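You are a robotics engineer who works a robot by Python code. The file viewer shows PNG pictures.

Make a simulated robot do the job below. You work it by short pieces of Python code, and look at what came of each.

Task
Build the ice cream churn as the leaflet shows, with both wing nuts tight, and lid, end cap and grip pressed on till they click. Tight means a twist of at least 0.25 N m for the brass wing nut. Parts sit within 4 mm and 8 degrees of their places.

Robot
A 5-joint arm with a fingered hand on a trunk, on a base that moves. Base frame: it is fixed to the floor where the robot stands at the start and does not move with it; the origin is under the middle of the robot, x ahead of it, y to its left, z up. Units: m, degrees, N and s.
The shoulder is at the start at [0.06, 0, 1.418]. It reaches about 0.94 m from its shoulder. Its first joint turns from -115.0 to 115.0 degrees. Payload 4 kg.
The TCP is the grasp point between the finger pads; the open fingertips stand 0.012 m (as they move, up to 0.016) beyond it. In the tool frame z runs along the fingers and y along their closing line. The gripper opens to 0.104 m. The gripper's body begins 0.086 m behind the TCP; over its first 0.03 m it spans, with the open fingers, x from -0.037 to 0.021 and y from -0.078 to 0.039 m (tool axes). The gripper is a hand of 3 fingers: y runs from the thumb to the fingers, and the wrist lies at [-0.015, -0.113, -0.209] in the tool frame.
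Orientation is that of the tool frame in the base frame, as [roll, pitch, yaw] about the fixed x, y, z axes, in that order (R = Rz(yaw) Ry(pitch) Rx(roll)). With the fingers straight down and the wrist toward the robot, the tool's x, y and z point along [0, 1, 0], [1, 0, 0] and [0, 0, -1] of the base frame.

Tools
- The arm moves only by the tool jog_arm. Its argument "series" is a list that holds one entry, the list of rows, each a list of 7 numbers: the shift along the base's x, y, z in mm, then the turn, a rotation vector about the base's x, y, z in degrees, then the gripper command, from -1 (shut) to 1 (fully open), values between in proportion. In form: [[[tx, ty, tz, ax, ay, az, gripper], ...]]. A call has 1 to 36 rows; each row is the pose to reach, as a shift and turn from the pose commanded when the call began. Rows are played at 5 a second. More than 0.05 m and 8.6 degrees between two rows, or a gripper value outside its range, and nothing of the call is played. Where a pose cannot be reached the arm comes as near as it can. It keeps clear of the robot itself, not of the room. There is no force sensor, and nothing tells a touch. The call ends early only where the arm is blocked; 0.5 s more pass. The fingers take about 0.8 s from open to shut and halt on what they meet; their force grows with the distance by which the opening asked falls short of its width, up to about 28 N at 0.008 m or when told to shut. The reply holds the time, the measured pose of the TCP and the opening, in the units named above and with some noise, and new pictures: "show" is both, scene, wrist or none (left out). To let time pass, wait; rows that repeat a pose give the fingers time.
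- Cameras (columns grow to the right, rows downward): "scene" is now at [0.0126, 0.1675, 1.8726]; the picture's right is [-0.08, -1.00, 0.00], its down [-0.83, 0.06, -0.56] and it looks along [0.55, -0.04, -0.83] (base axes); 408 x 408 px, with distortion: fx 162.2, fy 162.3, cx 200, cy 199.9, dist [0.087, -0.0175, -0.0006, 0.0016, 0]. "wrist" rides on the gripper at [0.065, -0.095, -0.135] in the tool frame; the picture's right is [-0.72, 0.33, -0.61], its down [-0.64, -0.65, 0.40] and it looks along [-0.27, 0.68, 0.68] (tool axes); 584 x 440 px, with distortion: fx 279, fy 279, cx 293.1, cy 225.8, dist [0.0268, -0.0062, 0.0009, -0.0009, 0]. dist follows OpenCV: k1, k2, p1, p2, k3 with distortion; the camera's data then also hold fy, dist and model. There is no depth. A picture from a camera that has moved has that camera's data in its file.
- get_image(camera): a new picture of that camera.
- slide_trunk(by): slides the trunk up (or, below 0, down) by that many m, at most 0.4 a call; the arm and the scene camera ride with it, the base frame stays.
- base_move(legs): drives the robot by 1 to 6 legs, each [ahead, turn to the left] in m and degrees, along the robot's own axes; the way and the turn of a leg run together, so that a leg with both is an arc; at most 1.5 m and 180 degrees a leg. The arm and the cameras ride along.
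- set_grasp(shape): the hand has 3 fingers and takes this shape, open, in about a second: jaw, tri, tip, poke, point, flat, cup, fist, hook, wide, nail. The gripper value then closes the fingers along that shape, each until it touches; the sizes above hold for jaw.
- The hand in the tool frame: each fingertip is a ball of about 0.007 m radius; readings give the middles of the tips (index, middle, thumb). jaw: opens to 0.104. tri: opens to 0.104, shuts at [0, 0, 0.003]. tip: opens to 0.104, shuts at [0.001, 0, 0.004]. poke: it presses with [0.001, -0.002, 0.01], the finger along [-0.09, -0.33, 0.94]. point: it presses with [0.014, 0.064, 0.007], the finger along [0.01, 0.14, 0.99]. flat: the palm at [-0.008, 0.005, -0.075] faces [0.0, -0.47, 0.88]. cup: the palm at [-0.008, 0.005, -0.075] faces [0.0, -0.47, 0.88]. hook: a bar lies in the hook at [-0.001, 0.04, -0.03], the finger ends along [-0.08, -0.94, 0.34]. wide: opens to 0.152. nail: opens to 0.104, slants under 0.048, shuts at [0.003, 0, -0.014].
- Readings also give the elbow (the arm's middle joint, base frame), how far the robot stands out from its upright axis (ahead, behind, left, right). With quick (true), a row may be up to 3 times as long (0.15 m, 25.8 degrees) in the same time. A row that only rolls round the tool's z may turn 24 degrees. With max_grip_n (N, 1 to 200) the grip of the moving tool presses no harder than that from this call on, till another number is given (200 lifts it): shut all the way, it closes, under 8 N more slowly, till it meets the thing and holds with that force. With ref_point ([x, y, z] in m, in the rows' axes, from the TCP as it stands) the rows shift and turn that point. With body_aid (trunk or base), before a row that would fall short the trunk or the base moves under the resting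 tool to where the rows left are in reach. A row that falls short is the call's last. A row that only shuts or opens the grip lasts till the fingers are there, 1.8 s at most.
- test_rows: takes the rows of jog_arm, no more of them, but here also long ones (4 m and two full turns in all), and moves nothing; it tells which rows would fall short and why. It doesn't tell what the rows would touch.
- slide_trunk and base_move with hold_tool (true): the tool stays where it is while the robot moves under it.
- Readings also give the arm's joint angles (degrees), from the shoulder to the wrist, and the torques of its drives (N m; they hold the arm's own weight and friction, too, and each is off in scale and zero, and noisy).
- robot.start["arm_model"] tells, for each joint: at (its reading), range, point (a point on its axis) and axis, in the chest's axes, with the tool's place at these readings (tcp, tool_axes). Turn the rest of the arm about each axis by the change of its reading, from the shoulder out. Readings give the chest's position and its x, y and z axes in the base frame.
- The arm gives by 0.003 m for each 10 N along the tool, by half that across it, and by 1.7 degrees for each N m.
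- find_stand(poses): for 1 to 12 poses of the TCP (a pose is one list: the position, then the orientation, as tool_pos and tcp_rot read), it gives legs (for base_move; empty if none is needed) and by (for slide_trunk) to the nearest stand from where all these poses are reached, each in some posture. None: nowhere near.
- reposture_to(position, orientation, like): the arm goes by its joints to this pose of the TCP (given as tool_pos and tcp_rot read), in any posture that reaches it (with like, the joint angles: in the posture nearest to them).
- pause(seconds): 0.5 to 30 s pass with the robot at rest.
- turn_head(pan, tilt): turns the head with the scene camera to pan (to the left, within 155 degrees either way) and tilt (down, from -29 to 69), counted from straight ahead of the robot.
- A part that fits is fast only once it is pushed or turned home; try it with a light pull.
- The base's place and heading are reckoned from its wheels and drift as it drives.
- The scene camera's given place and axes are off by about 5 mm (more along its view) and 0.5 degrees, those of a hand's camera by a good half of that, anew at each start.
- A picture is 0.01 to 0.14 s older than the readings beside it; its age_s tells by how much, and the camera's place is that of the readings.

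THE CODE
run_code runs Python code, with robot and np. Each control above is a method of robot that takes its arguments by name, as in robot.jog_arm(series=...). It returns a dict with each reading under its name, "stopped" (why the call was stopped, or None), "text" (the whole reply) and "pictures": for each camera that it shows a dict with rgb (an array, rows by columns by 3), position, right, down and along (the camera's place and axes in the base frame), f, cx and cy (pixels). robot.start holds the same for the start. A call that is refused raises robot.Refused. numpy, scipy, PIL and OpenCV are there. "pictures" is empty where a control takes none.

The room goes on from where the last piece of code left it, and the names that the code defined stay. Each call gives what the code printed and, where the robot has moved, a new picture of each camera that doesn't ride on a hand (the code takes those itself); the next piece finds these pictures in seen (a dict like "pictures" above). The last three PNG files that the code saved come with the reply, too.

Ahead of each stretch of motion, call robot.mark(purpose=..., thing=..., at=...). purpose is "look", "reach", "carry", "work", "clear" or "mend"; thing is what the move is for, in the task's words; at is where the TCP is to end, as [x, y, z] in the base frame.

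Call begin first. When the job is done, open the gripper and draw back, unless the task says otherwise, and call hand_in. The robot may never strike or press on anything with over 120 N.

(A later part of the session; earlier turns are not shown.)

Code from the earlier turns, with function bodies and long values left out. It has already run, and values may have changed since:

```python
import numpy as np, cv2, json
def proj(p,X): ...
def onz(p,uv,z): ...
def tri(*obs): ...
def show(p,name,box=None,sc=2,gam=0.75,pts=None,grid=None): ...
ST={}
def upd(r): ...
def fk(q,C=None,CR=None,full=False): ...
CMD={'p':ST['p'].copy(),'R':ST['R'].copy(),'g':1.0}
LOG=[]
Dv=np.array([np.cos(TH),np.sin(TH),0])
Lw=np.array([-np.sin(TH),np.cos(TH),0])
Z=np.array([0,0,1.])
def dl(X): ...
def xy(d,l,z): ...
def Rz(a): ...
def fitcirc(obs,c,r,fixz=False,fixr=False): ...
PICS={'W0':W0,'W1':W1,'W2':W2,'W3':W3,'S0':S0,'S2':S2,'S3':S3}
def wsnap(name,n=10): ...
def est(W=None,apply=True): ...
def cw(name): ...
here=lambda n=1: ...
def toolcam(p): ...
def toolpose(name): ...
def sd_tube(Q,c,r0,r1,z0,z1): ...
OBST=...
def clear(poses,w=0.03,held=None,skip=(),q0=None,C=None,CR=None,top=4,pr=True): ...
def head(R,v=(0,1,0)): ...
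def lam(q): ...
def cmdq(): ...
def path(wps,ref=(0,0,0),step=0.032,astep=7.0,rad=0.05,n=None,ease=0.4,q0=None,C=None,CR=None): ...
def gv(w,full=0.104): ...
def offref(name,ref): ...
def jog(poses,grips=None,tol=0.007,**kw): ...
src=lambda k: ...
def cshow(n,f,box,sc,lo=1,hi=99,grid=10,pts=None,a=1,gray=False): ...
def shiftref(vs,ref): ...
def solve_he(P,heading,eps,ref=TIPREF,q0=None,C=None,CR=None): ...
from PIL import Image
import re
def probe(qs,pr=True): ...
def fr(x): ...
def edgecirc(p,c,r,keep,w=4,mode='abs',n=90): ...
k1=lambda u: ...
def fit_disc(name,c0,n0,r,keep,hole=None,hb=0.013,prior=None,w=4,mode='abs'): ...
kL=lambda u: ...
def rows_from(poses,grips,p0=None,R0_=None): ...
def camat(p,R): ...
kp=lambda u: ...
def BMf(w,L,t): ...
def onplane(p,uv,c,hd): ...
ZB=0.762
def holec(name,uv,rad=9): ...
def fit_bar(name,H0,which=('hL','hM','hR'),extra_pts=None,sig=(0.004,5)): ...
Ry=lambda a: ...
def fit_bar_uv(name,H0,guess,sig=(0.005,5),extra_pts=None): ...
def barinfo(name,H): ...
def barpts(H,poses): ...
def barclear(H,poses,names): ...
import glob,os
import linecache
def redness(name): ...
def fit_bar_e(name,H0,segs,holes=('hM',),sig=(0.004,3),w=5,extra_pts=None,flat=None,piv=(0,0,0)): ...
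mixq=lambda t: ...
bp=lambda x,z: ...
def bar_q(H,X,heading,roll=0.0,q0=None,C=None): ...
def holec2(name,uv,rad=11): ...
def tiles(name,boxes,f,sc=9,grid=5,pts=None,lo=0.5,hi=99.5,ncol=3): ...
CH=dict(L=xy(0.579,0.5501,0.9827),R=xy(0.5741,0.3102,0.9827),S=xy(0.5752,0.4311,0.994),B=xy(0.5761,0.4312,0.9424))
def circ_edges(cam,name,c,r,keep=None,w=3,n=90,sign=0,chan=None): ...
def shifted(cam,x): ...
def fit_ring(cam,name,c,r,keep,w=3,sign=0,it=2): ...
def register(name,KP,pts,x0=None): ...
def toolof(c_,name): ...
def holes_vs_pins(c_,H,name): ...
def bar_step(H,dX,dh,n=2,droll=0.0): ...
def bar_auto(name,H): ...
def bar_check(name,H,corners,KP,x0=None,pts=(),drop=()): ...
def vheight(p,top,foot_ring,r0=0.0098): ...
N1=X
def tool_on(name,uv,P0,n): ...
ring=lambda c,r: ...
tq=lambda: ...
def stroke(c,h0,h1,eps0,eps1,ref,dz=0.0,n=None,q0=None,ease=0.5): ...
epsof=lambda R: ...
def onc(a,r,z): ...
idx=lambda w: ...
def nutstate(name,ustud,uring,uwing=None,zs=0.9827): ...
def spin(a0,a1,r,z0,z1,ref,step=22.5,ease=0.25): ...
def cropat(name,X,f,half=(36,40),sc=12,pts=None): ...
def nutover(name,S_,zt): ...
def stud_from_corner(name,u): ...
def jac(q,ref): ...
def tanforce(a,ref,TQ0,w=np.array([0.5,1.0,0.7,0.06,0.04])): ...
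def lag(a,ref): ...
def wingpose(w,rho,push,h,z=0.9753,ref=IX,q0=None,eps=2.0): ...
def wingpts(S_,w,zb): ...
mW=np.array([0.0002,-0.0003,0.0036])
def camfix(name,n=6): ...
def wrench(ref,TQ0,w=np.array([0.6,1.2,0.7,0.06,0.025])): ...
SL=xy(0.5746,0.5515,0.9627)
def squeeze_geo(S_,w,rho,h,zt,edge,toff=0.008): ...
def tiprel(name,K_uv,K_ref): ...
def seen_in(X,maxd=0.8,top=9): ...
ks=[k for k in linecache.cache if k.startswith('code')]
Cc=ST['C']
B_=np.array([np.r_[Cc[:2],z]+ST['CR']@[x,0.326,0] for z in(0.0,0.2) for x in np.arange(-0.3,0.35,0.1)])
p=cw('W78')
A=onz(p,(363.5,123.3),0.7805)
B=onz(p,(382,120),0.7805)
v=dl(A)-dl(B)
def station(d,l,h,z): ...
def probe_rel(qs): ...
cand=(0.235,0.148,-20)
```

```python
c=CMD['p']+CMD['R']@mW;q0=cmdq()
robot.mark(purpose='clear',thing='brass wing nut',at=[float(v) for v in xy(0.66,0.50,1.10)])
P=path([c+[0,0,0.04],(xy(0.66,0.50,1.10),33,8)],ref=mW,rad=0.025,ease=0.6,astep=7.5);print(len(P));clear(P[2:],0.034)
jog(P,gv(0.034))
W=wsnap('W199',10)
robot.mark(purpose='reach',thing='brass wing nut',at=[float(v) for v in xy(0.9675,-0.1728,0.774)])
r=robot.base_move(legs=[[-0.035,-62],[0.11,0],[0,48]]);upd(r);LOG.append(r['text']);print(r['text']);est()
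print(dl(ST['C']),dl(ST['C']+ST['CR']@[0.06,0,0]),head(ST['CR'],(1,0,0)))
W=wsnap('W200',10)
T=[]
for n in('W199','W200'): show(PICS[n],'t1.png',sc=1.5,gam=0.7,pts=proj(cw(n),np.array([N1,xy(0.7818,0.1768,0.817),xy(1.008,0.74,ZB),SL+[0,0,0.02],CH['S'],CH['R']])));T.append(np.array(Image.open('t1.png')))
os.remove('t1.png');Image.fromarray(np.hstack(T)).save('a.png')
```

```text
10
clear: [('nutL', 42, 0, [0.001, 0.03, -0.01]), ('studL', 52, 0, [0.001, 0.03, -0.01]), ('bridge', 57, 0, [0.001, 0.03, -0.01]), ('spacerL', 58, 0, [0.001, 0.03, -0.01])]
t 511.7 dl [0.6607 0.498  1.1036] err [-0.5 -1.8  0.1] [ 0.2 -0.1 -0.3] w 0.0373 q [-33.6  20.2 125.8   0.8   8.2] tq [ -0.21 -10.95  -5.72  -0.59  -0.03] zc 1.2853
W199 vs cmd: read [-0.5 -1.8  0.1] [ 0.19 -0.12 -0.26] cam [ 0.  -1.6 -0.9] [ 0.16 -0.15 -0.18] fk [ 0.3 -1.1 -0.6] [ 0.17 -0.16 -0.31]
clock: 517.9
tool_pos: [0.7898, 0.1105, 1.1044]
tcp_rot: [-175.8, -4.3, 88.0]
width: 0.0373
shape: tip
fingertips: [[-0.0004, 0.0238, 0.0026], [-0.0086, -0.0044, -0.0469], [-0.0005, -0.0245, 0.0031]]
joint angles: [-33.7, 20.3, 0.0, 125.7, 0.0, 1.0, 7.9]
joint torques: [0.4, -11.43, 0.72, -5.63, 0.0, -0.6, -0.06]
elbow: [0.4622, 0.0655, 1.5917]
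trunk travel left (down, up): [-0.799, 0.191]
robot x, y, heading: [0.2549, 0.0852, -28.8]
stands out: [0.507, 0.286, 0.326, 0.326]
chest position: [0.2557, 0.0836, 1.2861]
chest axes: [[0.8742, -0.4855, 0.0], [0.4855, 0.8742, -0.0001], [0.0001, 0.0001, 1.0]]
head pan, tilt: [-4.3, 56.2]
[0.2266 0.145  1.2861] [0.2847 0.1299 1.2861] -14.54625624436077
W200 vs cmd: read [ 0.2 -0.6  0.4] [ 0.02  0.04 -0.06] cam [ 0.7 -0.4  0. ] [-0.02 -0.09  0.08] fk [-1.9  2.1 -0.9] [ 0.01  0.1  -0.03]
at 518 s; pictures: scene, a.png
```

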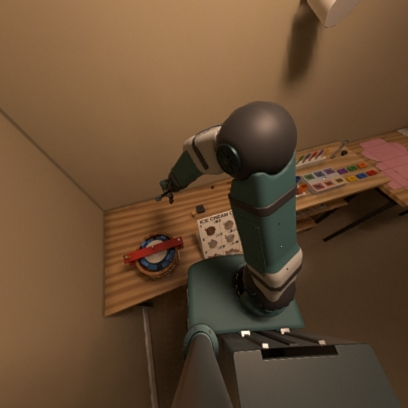

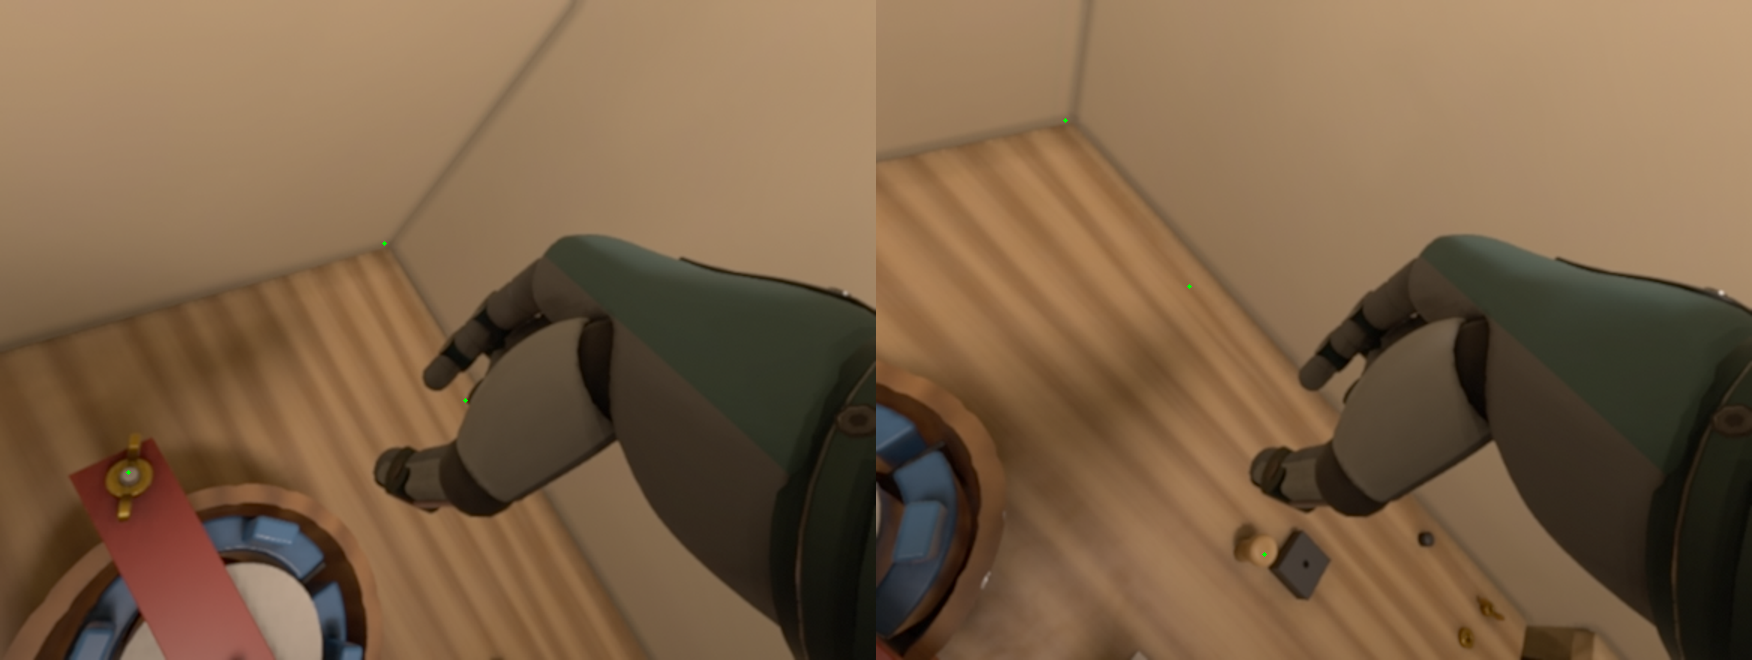

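```python
p=cw('W200');print('grip',dl(onz(p,(258.3,366.3),0.817)),'collar',dl(onz(p,(393.3,424.3),0.77)),'nut2',dl(onz(p,(408,405.3),0.773)),'cap',dl(onz(p,(367.3,359),0.776)))
XC=xy(0.911,-0.149,0.77);q0=cmdq()
qc=solve_he(XC+[0,0,0.032],-27,-1,mW,q0=[8,80,60,0,0]);print(qc,np.degrees(np.arcsin(fk(qc)[1][2,0])))
P=path([(xy(0.83,0.02,1.03),36,5),(XC+[0,0,0.085],lam(qc),qc[4]),(XC+[0,0,0.032],lam(qc),qc[4])],ref=mW,rad=0.09,step=0.036,ease=0.6);print(len(P));clear(P,0.034)
robot.mark(purpose='reach',thing='brass collar',at=[float(v) for v in XC+[0,0,0.003]])
jog(P,gv(0.034))
W=wsnap('W201',12)
show(PICS['W201'],'w.png',sc=2,gam=0.7,pts=proj(cw('W201'),XC))
cropat('W201',XC,'a.png',half=(40,36),sc=13);
```

```text
grip [0.7847 0.1794 0.817 ] collar [ 0.9152 -0.146   0.77  ] nut2 [ 0.9715 -0.168   0.773 ] cap [ 0.9718 -0.0279  0.776 ]
[10.8306 83.457  63.106  -4.5814  2.0363] 1.2502225435177616
17
clear: [('table', 42, 16, [0.0, -0.029, -0.01]), ('wall', 61, 16, [0.003, 0.041, -0.035]), ('leaflet', 80, 16, 'arm'), ('cabinet', 95, 16, [-0.012, 0.028, -0.08])]
t 522.2 dl [ 0.9105 -0.1498  0.8064] err [-0.7 -0.3  0.8] [ 0.1 -0.2 -0.1] w 0.0373 q [10.8 82.8 64.4 -5.3  2.2] tq [  0.39 -20.47  -5.65  -0.58  -0.05] zc 1.2861
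W201 vs cmd: read [-0.7 -0.3  0.8] [ 0.12 -0.24 -0.12] cam [-1.8 -1.   1.5] [-0.03 -0.18 -0.04] fk [-2.2  1.6  1.6] [ 0.03 -0.13 -0.15]
at 522 s; pictures: scene, w.png, a.png
```

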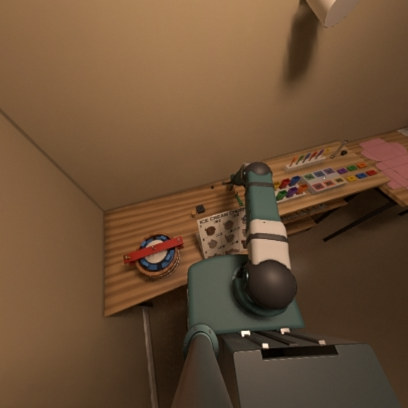

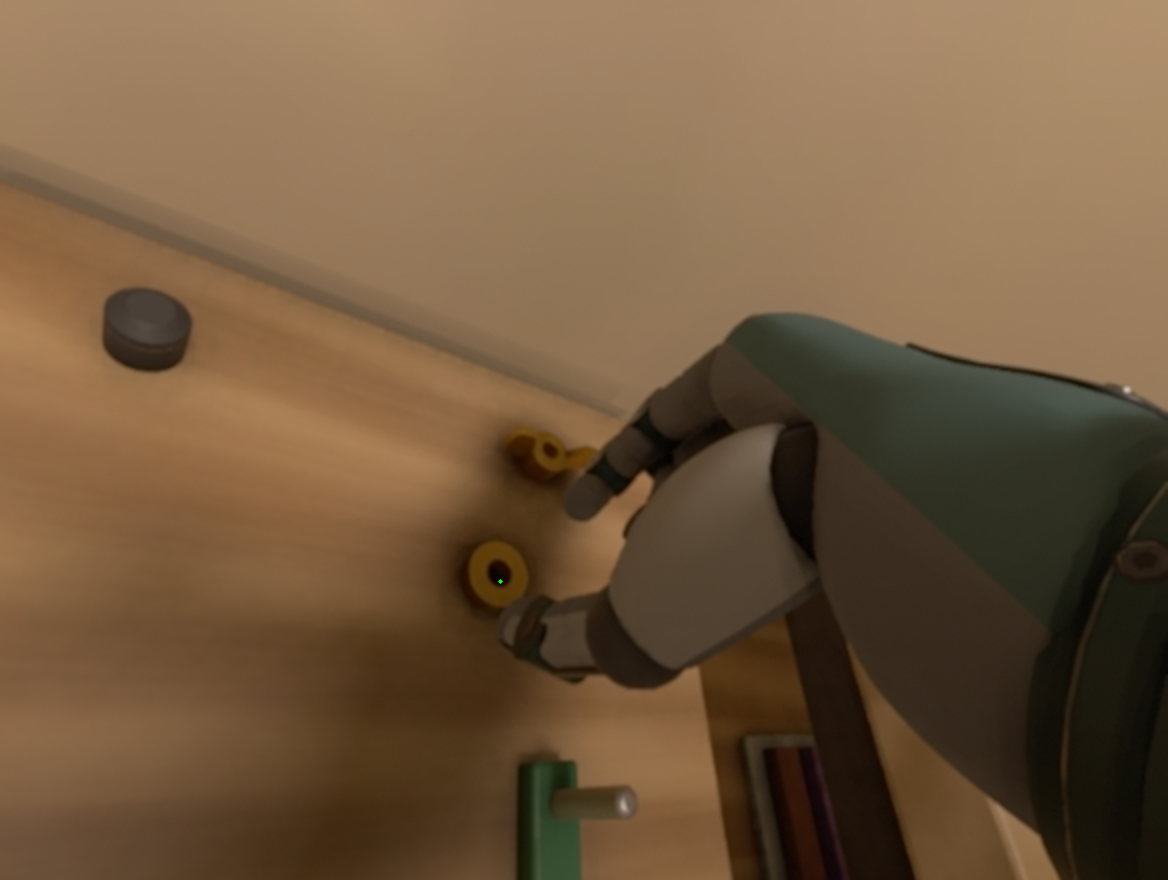

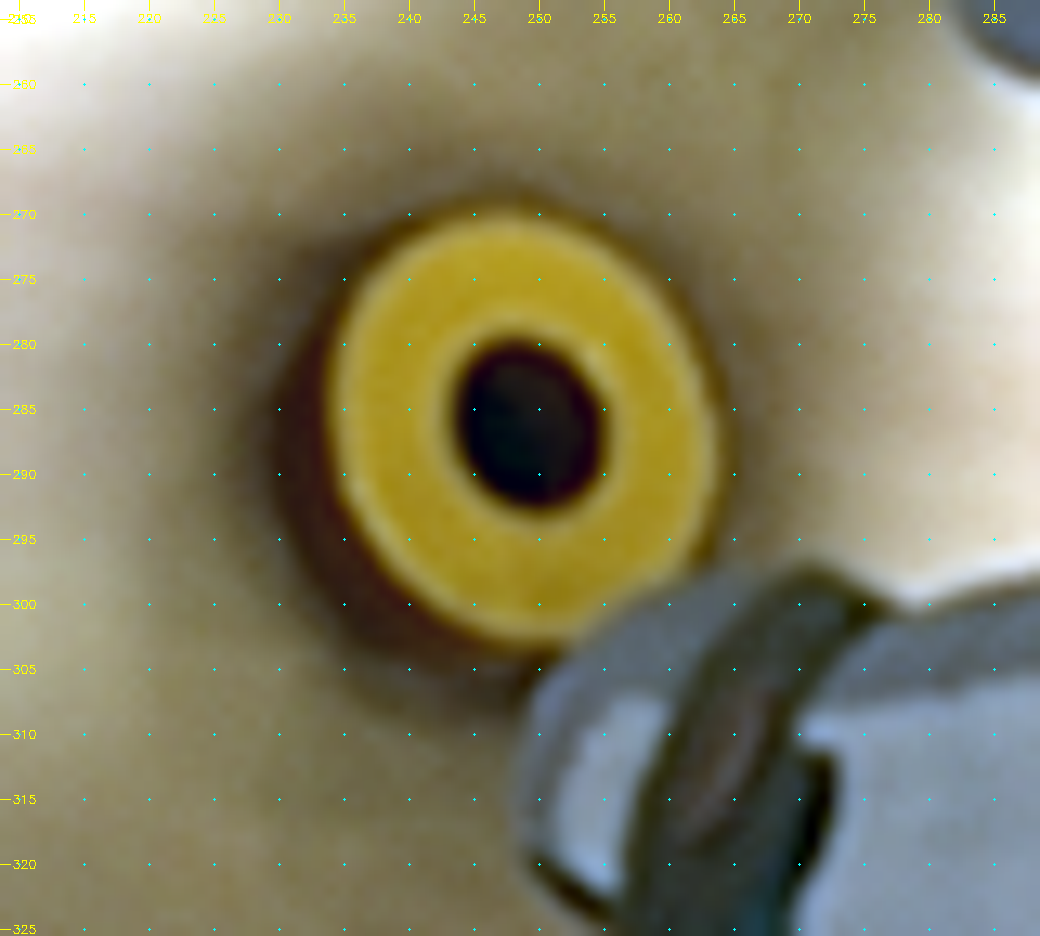

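```python
p=cw('W201');yel=lambda im:(im[...,0]+im[...,1])/2-im[...,2]
for z in(0.767,0.768,0.770):
    c0_=onz(p,(249.2,286.2),z);E=circ_edges(p,'W201',c0_,0.0127,keep=lambda u,a:not(u[0]>250 and u[1]>295),w=4,sign=-1,chan=yel);co,ro,e=fitcirc([(p,E)],c0_,0.0127,fixz=True)
    E2=circ_edges(p,'W201',c0_,0.005,w=2.5,sign=1,chan=yel);ci,ri,e2=fitcirc([(p,E2)],c0_,0.005,fixz=True)
    cb,rb,e3=fitcirc([(p,np.array([(229.4,288),(230,294),(232.5,299.5),(236.5,303.8),(231,281.5)]))],np.r_[co[:2],ZB],ro,fixz=True,fixr=True)
    print(z,dl(co).round(4),round(ro,4),round(ri,4),'bottom off',((dl(cb)-dl(co))*1e3).round(1),round(e3,2))
T=[]
for b in((45,135,105,195),(245,200,305,260),(250,372,325,440)): cshow('W201','t1.png',b,9,lo=0.3,hi=99.7,grid=5);T.append(np.array(Image.open('t1.png')))
os.remove('t1.png');T=[np.pad(t,((0,612-t.shape[0]),(0,0),(0,0))) for t in T];Image.fromarray(np.hstack(T)).save('a.png')
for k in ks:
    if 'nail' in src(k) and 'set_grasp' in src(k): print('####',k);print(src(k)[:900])
print([(n,p_['tips'].round(4).tolist()) for n,p_ in PICS.items() if 'tips' in p_ and n[1:].isdigit() and 149<=int(n[1:])<=153])
```

```text
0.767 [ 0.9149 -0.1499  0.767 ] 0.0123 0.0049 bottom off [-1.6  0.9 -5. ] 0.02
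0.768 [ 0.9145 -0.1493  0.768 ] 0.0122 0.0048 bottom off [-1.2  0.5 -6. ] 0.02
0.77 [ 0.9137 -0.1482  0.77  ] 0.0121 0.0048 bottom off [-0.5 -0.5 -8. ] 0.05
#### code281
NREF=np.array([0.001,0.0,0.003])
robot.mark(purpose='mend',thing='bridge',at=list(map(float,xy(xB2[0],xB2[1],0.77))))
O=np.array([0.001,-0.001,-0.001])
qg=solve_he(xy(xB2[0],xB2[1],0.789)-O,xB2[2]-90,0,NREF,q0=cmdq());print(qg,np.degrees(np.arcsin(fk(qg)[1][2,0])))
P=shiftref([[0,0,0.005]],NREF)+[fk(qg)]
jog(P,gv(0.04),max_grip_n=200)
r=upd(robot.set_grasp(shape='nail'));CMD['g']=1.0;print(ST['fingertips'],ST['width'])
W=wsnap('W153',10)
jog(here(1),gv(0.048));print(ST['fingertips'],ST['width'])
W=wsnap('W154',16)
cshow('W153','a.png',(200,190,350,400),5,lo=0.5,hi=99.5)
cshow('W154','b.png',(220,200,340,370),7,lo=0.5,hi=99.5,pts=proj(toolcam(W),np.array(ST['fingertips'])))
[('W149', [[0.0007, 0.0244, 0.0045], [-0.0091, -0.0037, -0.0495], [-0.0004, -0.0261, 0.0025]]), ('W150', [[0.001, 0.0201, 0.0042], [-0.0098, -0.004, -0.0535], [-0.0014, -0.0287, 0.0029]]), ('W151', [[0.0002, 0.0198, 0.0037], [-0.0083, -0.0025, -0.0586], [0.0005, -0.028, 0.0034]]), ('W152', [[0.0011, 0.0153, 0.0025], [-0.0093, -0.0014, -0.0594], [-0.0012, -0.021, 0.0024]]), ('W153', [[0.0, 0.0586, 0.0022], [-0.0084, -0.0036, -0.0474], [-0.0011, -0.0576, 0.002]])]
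at 522 s; pictures: a.png
```

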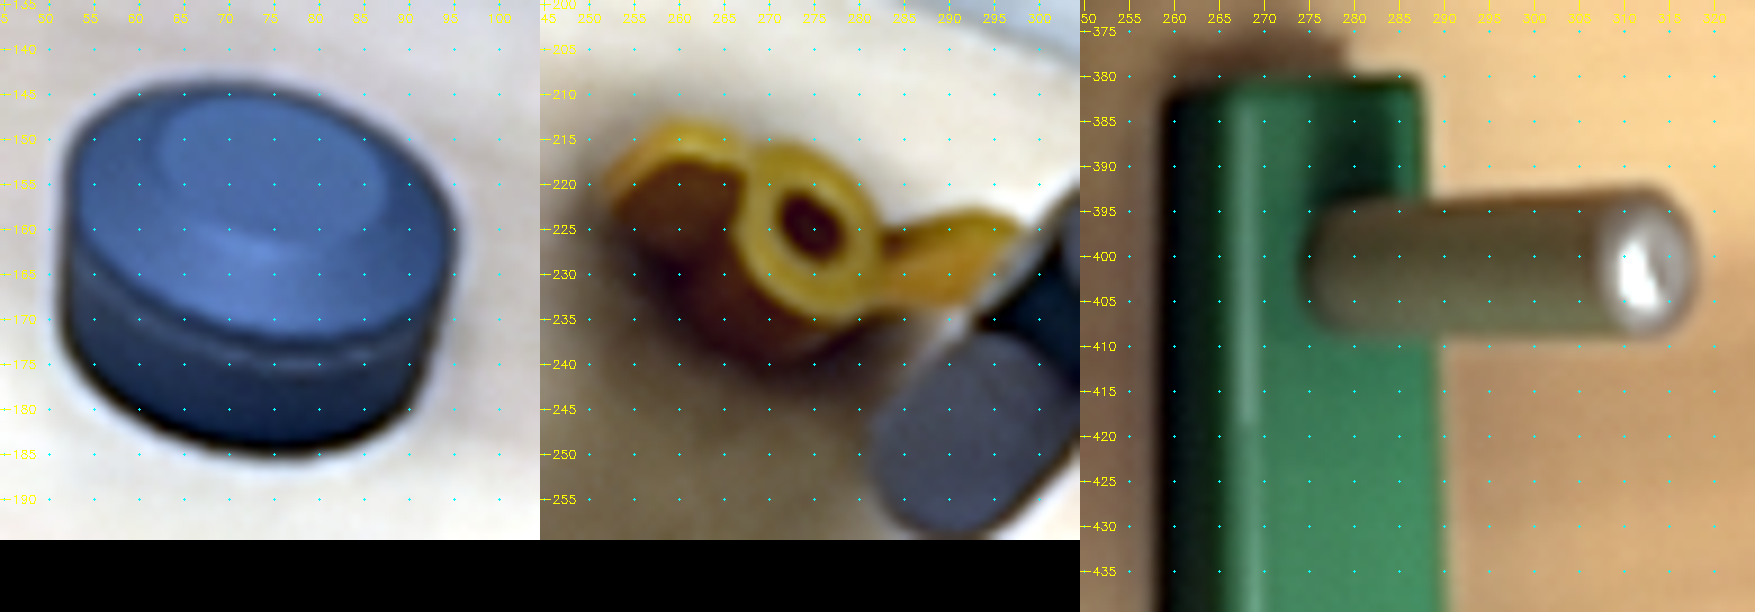

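```python
print([(n,PICS[n]['tips'].round(4).tolist()) for n in('W153','W154')])
tc=toolcam(PICS['W154']);T_=PICS['W154']['tips']
cshow('W154','b.png',(220,190,350,370),7,lo=0.5,hi=99.5,pts=proj(tc,np.vstack([T_[[0,2]]]+[T_[i]+[0,s*a,b_] for i,s in((0,-1),(2,1)) for a,b_ in((0.007,0),(0,0.007),(0.007,0.007),(0.005,0.005))])))
cshow('W179','a.png',(235,215,335,330),9,lo=0.3,hi=99.7,grid=5,pts=proj(toolcam(PICS['W179']),np.vstack([PICS['W179']['tips'][[0,2]]]+[PICS['W179']['tips'][i]+[0,s*a,b_] for i,s in((0,-1),(2,1)) for a,b_ in((0.007,0),(0,0.007),(0.005,0.005))])))
```

```text
[('W153', [[0.0, 0.0586, 0.0022], [-0.0084, -0.0036, -0.0474], [-0.0011, -0.0576, 0.002]]), ('W154', [[0.0028, 0.024, -0.0133], [-0.0087, -0.0029, -0.0491], [-0.0004, -0.0264, -0.013]])]
at 522 s; pictures: b.png, a.png
```

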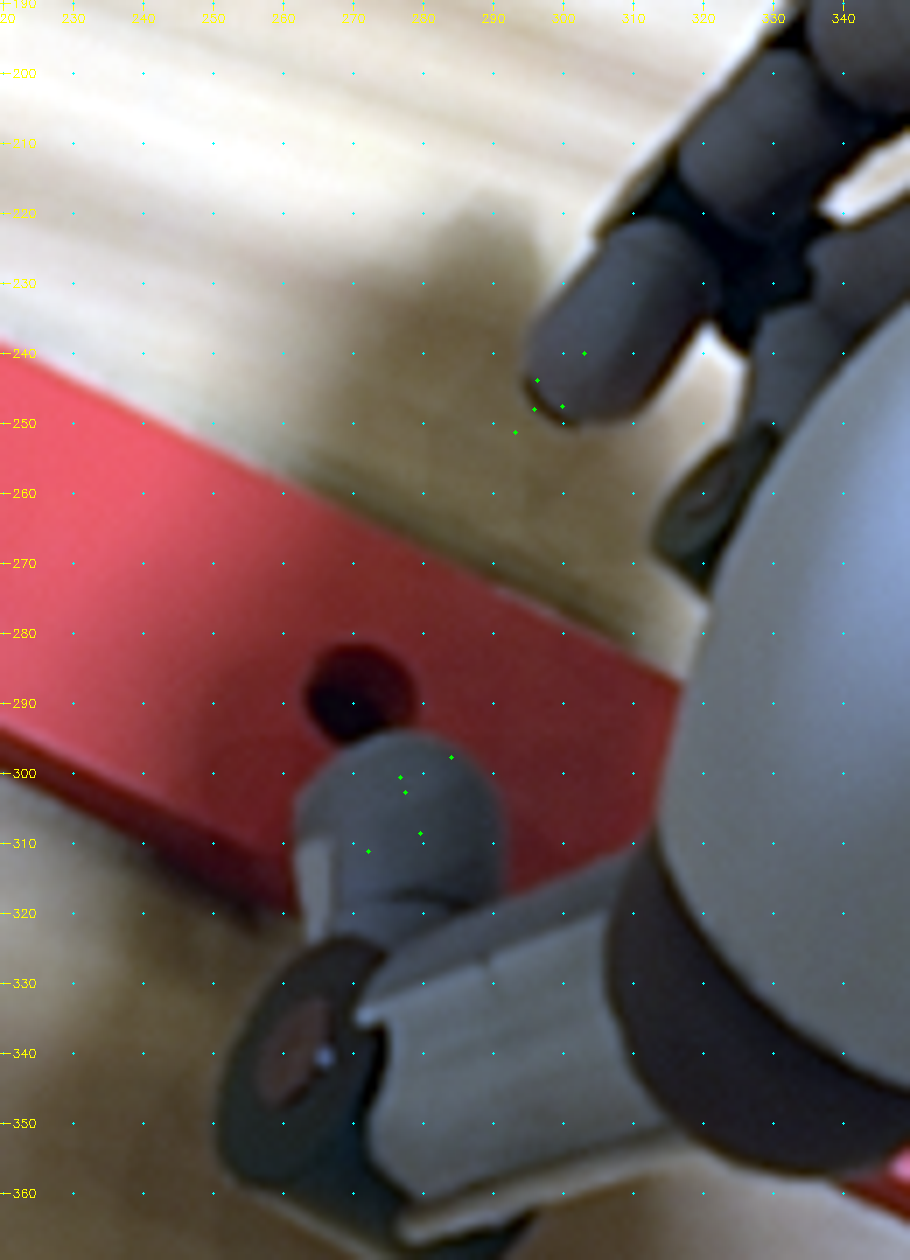

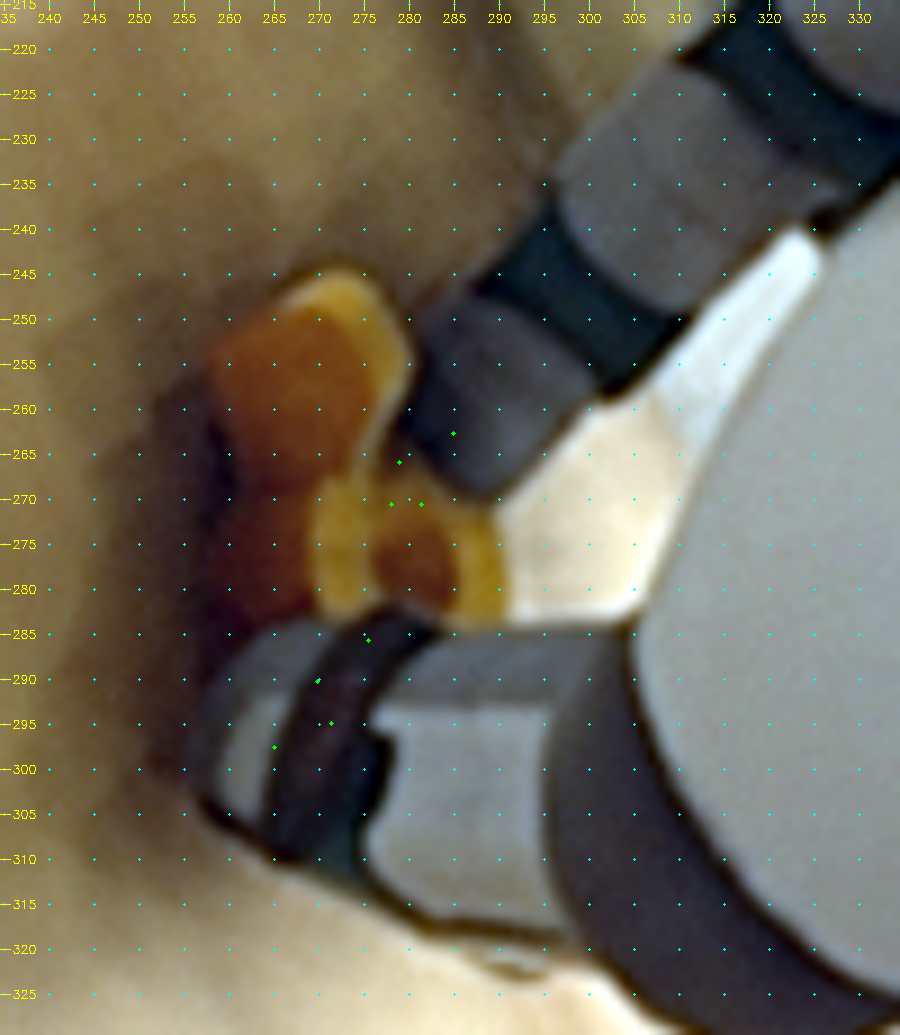

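```python
XC=xy(0.9138,-0.1484,0.7698);O=offref('W201',mW)*[1,1,0.6];print(O)
r=upd(robot.set_grasp(shape='nail'));CMD['g']=1.0;LOG.append(r['text'])
mC=np.array([0.0012,-0.0012,-0.0131])
g=np.r_[XC[:2],ZB+0.0115]-O
qg=solve_he(g,-26.5,0,mC,q0=cmdq());print(qg)
P=path([(g+[0,0,0.02],lam(qg),qg[4]),(g,lam(qg),qg[4])],ref=mC,n=7,rad=0.01,ease=0.8)
jog(P,[gv(0.06),gv(0.05)]+[gv(0.049)]*5);print(ST['fingertips'])
W=wsnap('W202',12)
cropat('W202',XC,'a.png',half=(55,55),sc=10,pts=proj(toolcam(PICS['W202']),PICS['W202']['tips'][[0,2]]));
```

```text
[-0.0018 -0.001   0.0009]
[10.5067 92.5542 51.532  -1.1064  1.7518]
t 524.8 dl [ 0.9141 -0.1493  0.7583] err [-2.  -0.4 -1.2] [ 0.2  0.1 -0.1] w 0.0496 q [10.5 92.2 52.5 -1.6  2. ] tq [  0.53 -20.84  -5.79  -0.65  -0.06] zc 1.2861
[[0.001, 0.0301, -0.0132], [-0.0086, -0.0044, -0.0469], [0.0011, -0.0323, -0.0133]]
W202 vs cmd: read [-2.  -0.4 -1.2] [ 0.24  0.06 -0.1 ] cam [ 0.7  0.6 -0.2] [ 0.08 -0.18 -0.11] fk [-2.1  2.  -0.6] [ 0.19  0.   -0.19]
at 525 s; pictures: scene, a.png
```

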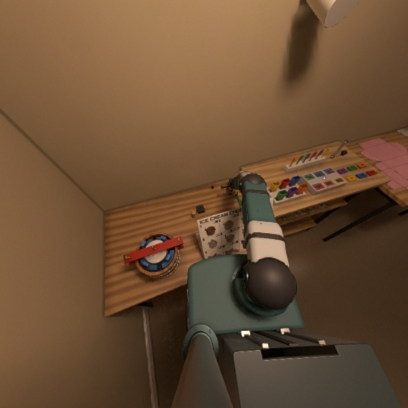

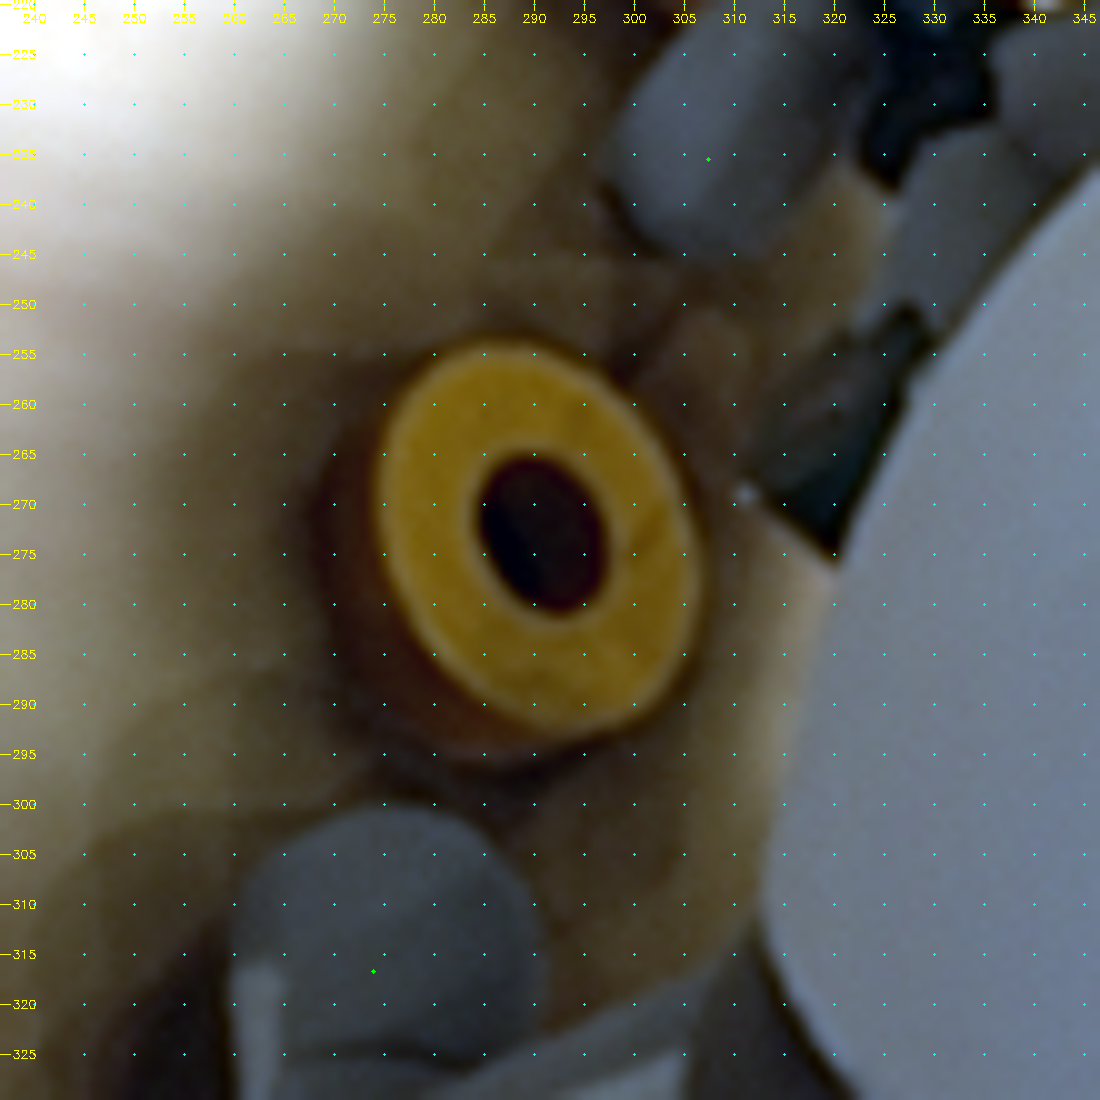

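```python
p=cw('W202');tp,tR=toolpose('W202');Xc=onz(p,(290.7,273.2),0.7698);print(dl(Xc),((Xc-tp)@tR).round(4),dl(tp+tR@mC))
dx=Xc-(tp+tR@mC);dx[2]=0;print(dl(dx));TQ0=tq().copy()
jog(shiftref([dx*0.7+[0,0,-0.0005],dx+[0,0,-0.0015],dx+[0,0,-0.0025]],mC),gv(0.036));print(ST['fingertips'])
if tq()[3]<-0.45: jog(shiftref([[0,0,-0.0015]],mC),gv(0.036));print(ST['fingertips'])
W=wsnap('W203',12)
cropat('W203',XC,'a.png',half=(55,55),sc=10,pts=proj(toolcam(PICS['W203']),PICS['W203']['tips'][[0,2]]));
```

```text
[ 0.9152 -0.1469  0.7698] [ 0.0003 -0.0014 -0.0105] [ 0.9158 -0.1462  0.7724]
[-0.0006 -0.0006  0.    ]
t 525.9 dl [ 0.9146 -0.1492  0.7551] err [-0.8  0.1 -1.9] [ 0.2 -0.  -0. ] w 0.0332 q [10.5 92.8 51.8 -1.6  2. ] tq [  0.12 -20.38  -6.43  -0.59  -0.04] zc 1.2861
[[0.0023, 0.0215, -0.015], [-0.0093, -0.0042, -0.0473], [0.0012, -0.0243, -0.0159]]
t 526.4 dl [ 0.9135 -0.1493  0.7541] err [-1.9  0.2 -1.4] [ 0.2 -0.  -0. ] w 0.0362 q [10.5 93.1 51.5 -1.6  2. ] tq [  0.38 -20.49  -6.34  -0.65  -0.06] zc 1.286
[[0.0012, 0.0255, -0.0138], [-0.0081, -0.0031, -0.0471], [0.0008, -0.0272, -0.0144]]
W203 vs cmd: read [-1.9  0.2 -1.4] [ 0.18 -0.02 -0.03] cam [ 0.1  0.6 -1.9] [ 0.05 -0.11 -0.1 ] fk [-1.4  2.6 -1.4] [ 0.13 -0.08 -0.12]
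at 526 s; pictures: scene, a.png
```

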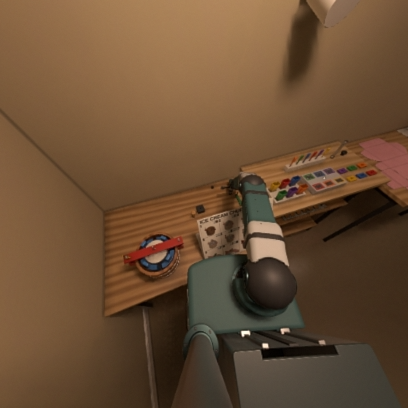

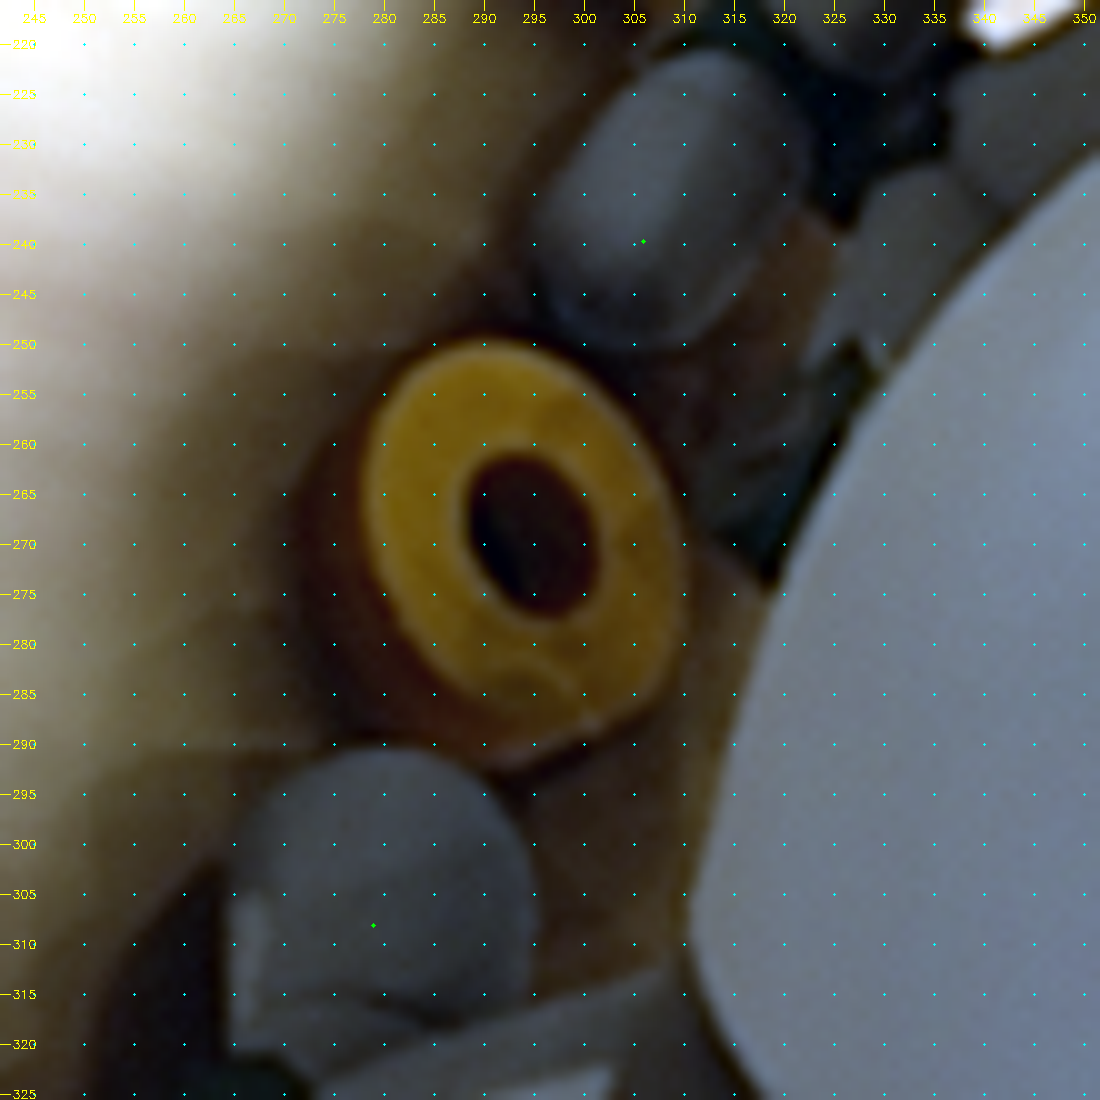

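```python
X_,r_=tri((cw('W201'),(249.2,286.2)),(cw('W202'),(290.7,273.2)),(cw('W203'),(294.8,269.2)),(cw('W200'),(393.3,424.3)));print(dl(X_),r_)
for i in range(3):
    jog(shiftref([[0,0,-0.0015]],mC),gv(0.036));print(ST['fingertips'])
    if tq()[3]>-0.45 or tq()[1]>-18.8: break
W=wsnap('W204',12)
cropat('W204',XC,'a.png',half=(55,55),sc=10,pts=proj(toolcam(PICS['W204']),PICS['W204']['tips'][[0,2]]));
```

```text
[ 0.9167 -0.1501  0.7658] [0.0013 0.0004 0.0003 0.0009]
t 526.9 dl [ 0.9153 -0.1486  0.7529] err [-0.   0.5 -1.1] [ 0.2 -0.  -0. ] w 0.0362 q [10.5 93.4 50.9 -1.3  2. ] tq [ -0.06 -20.17  -5.58  -0.57  -0.05] zc 1.2861
[[0.002, 0.0252, -0.0132], [-0.0081, -0.0031, -0.0471], [0.0008, -0.0272, -0.0144]]
t 527.4 dl [ 0.9154 -0.1487  0.7527] err [0.1 0.3 0.2] [ 0.  -0.2 -0.1] w 0.0362 q [10.5 93.5 50.8 -1.4  2. ] tq [  0.12 -18.88  -5.53  -0.43  -0.07] zc 1.2861
[[0.002, 0.0252, -0.0132], [-0.0081, -0.0031, -0.0471], [0.0008, -0.0272, -0.0144]]
W204 vs cmd: read [0.1 0.3 0.2] [ 0.04 -0.17 -0.14] cam [0.8 0.7 2.1] [-0.06 -0.16 -0.05] fk [-0.6  1.7  1. ] [ 0.06 -0.17 -0.13]
at 527 s; pictures: scene, a.png
```

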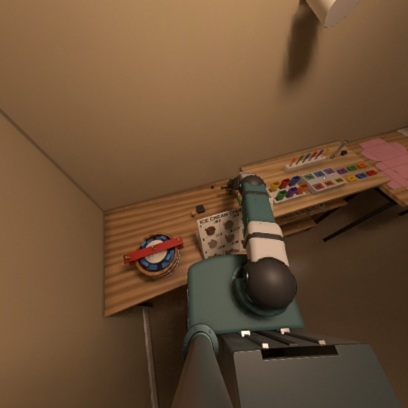

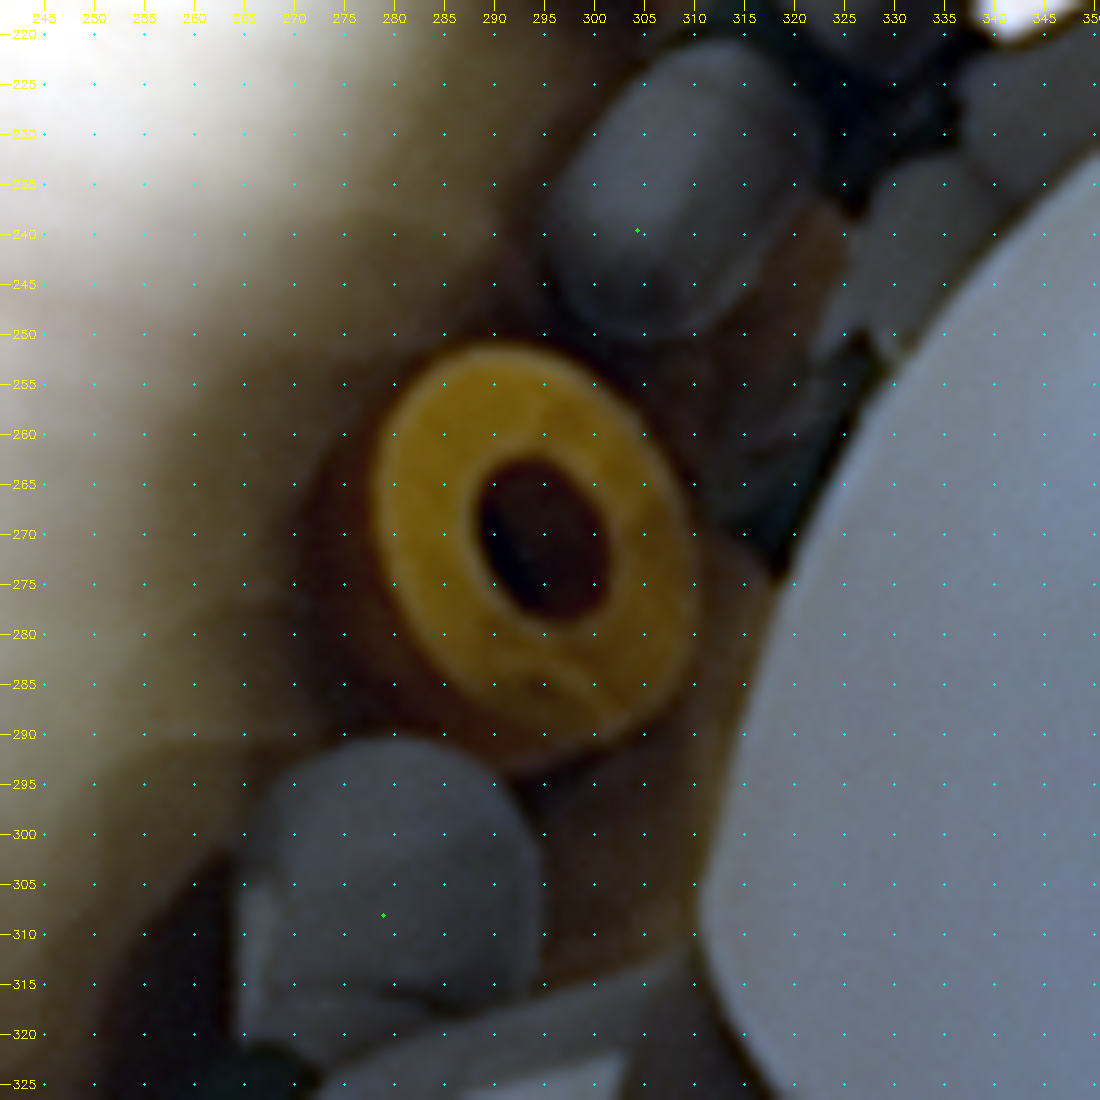

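```python
for n,u in(('W201',(249.2,286.2)),('W202',(290.7,273.2)),('W203',(294.8,269.2)),('W204',(295,270.6))):
    p=cw(n);o=[]
    for z in(0.762,0.766,0.770):
        c0_=onz(p,u,z);E=circ_edges(p,n,c0_,0.0122,keep=(lambda u,a:not(u[0]>250 and u[1]>295)) if n=='W201' else None,w=3,sign=-1,chan=yel);co,ro,e=fitcirc([(p,E)],c0_,0.0122,fixz=True);o.append((z,round(ro*1e3,2),dl(co)[:2].round(4).tolist()))
    print(n,o)
p=cw('W204');tp,tR=toolpose('W204')
for z in(0.766,0.768,0.770): print(z,((onz(p,(295,270.6),z)-tp)@tR).round(4))
```

```text
W201 [(0.762, np.float64(12.65), [0.9168, -0.1527]), (0.766, np.float64(12.37), [0.9153, -0.1504]), (0.77, np.float64(12.09), [0.9137, -0.1482])]
W202 [(0.762, np.float64(12.86), [0.919, -0.1529]), (0.766, np.float64(12.47), [0.9172, -0.1498]), (0.77, np.float64(12.1), [0.9153, -0.1468])]
W203 [(0.762, np.float64(12.76), [0.9187, -0.1525]), (0.766, np.float64(12.37), [0.9167, -0.1493]), (0.77, np.float64(11.98), [0.9148, -0.1462])]
W204 [(0.762, np.float64(12.91), [0.9188, -0.1531]), (0.766, np.float64(12.51), [0.9169, -0.1499]), (0.77, np.float64(12.13), [0.915, -0.1468])]
0.766 [-0.0013  0.0015 -0.0114]
0.768 [-0.0002 -0.     -0.0134]
0.77 [ 0.0008 -0.0016 -0.0154]
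at 527 s; pictures: none, as the robot has not moved
```

```python
jog(here(1),-1.0,max_grip_n=5);print(ST['fingertips'])
W=wsnap('W205',4)
robot.mark(purpose='carry',thing='brass collar',at=[float(v) for v in xy(0.577,0.434,0.957)])
jog(shiftref([[0,0,0.004],[0,0,0.011],[0,0,0.019]],mC),-1.0);print(ST['fingertips'])
W=wsnap('W206',12)
T=[]
for n in('W205','W206'): cshow(n,'t1.png',(245,220,340,325),9,lo=0.3,hi=99.7,grid=5);T.append(np.array(Image.open('t1.png')))
os.remove('t1.png');Image.fromarray(np.hstack(T)).save('a.png')
```

```text
t 528.3 dl [ 0.9157 -0.1487  0.7527] err [0.4 0.3 0.2] [ 0.  -0.2 -0.1] w 0.0208 q [10.5 93.5 50.7 -1.3  2. ] tq [  0.31 -18.65  -4.56  -0.31  -0.06] zc 1.2861
[[0.003, 0.0161, -0.0138], [-0.0081, -0.0031, -0.0471], [0.0023, -0.0184, -0.0152]]
W205 vs cmd: read [0.4 0.3 0.2] [ 0.04 -0.17 -0.14] cam [1.1 0.7 2.1] [-0.04 -0.13 -0.03] fk [-0.   1.4  1.3] [ 0.06 -0.16 -0.13]
t 529.3 dl [ 0.9149 -0.1487  0.7703] err [-0.4  0.5 -1.2] [ 0.1 -0.1 -0.1] w 0.0169 q [10.6 89.8 55.5 -2.3  2. ] tq [  0.13 -20.25  -6.38  -0.54  -0.06] zc 1.286
[[0.0023, 0.0153, -0.0126], [-0.0089, -0.0036, -0.0546], [0.003, -0.0186, -0.0156]]
W206 vs cmd: read [-0.4  0.5 -1.2] [ 0.11 -0.1  -0.13] cam [-1.3 -0.1  1.4] [-0.05 -0.07 -0.07] fk [-2.7  2.  -0.7] [ 0.13 -0.09 -0.22]
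at 529 s; pictures: scene, a.png
```

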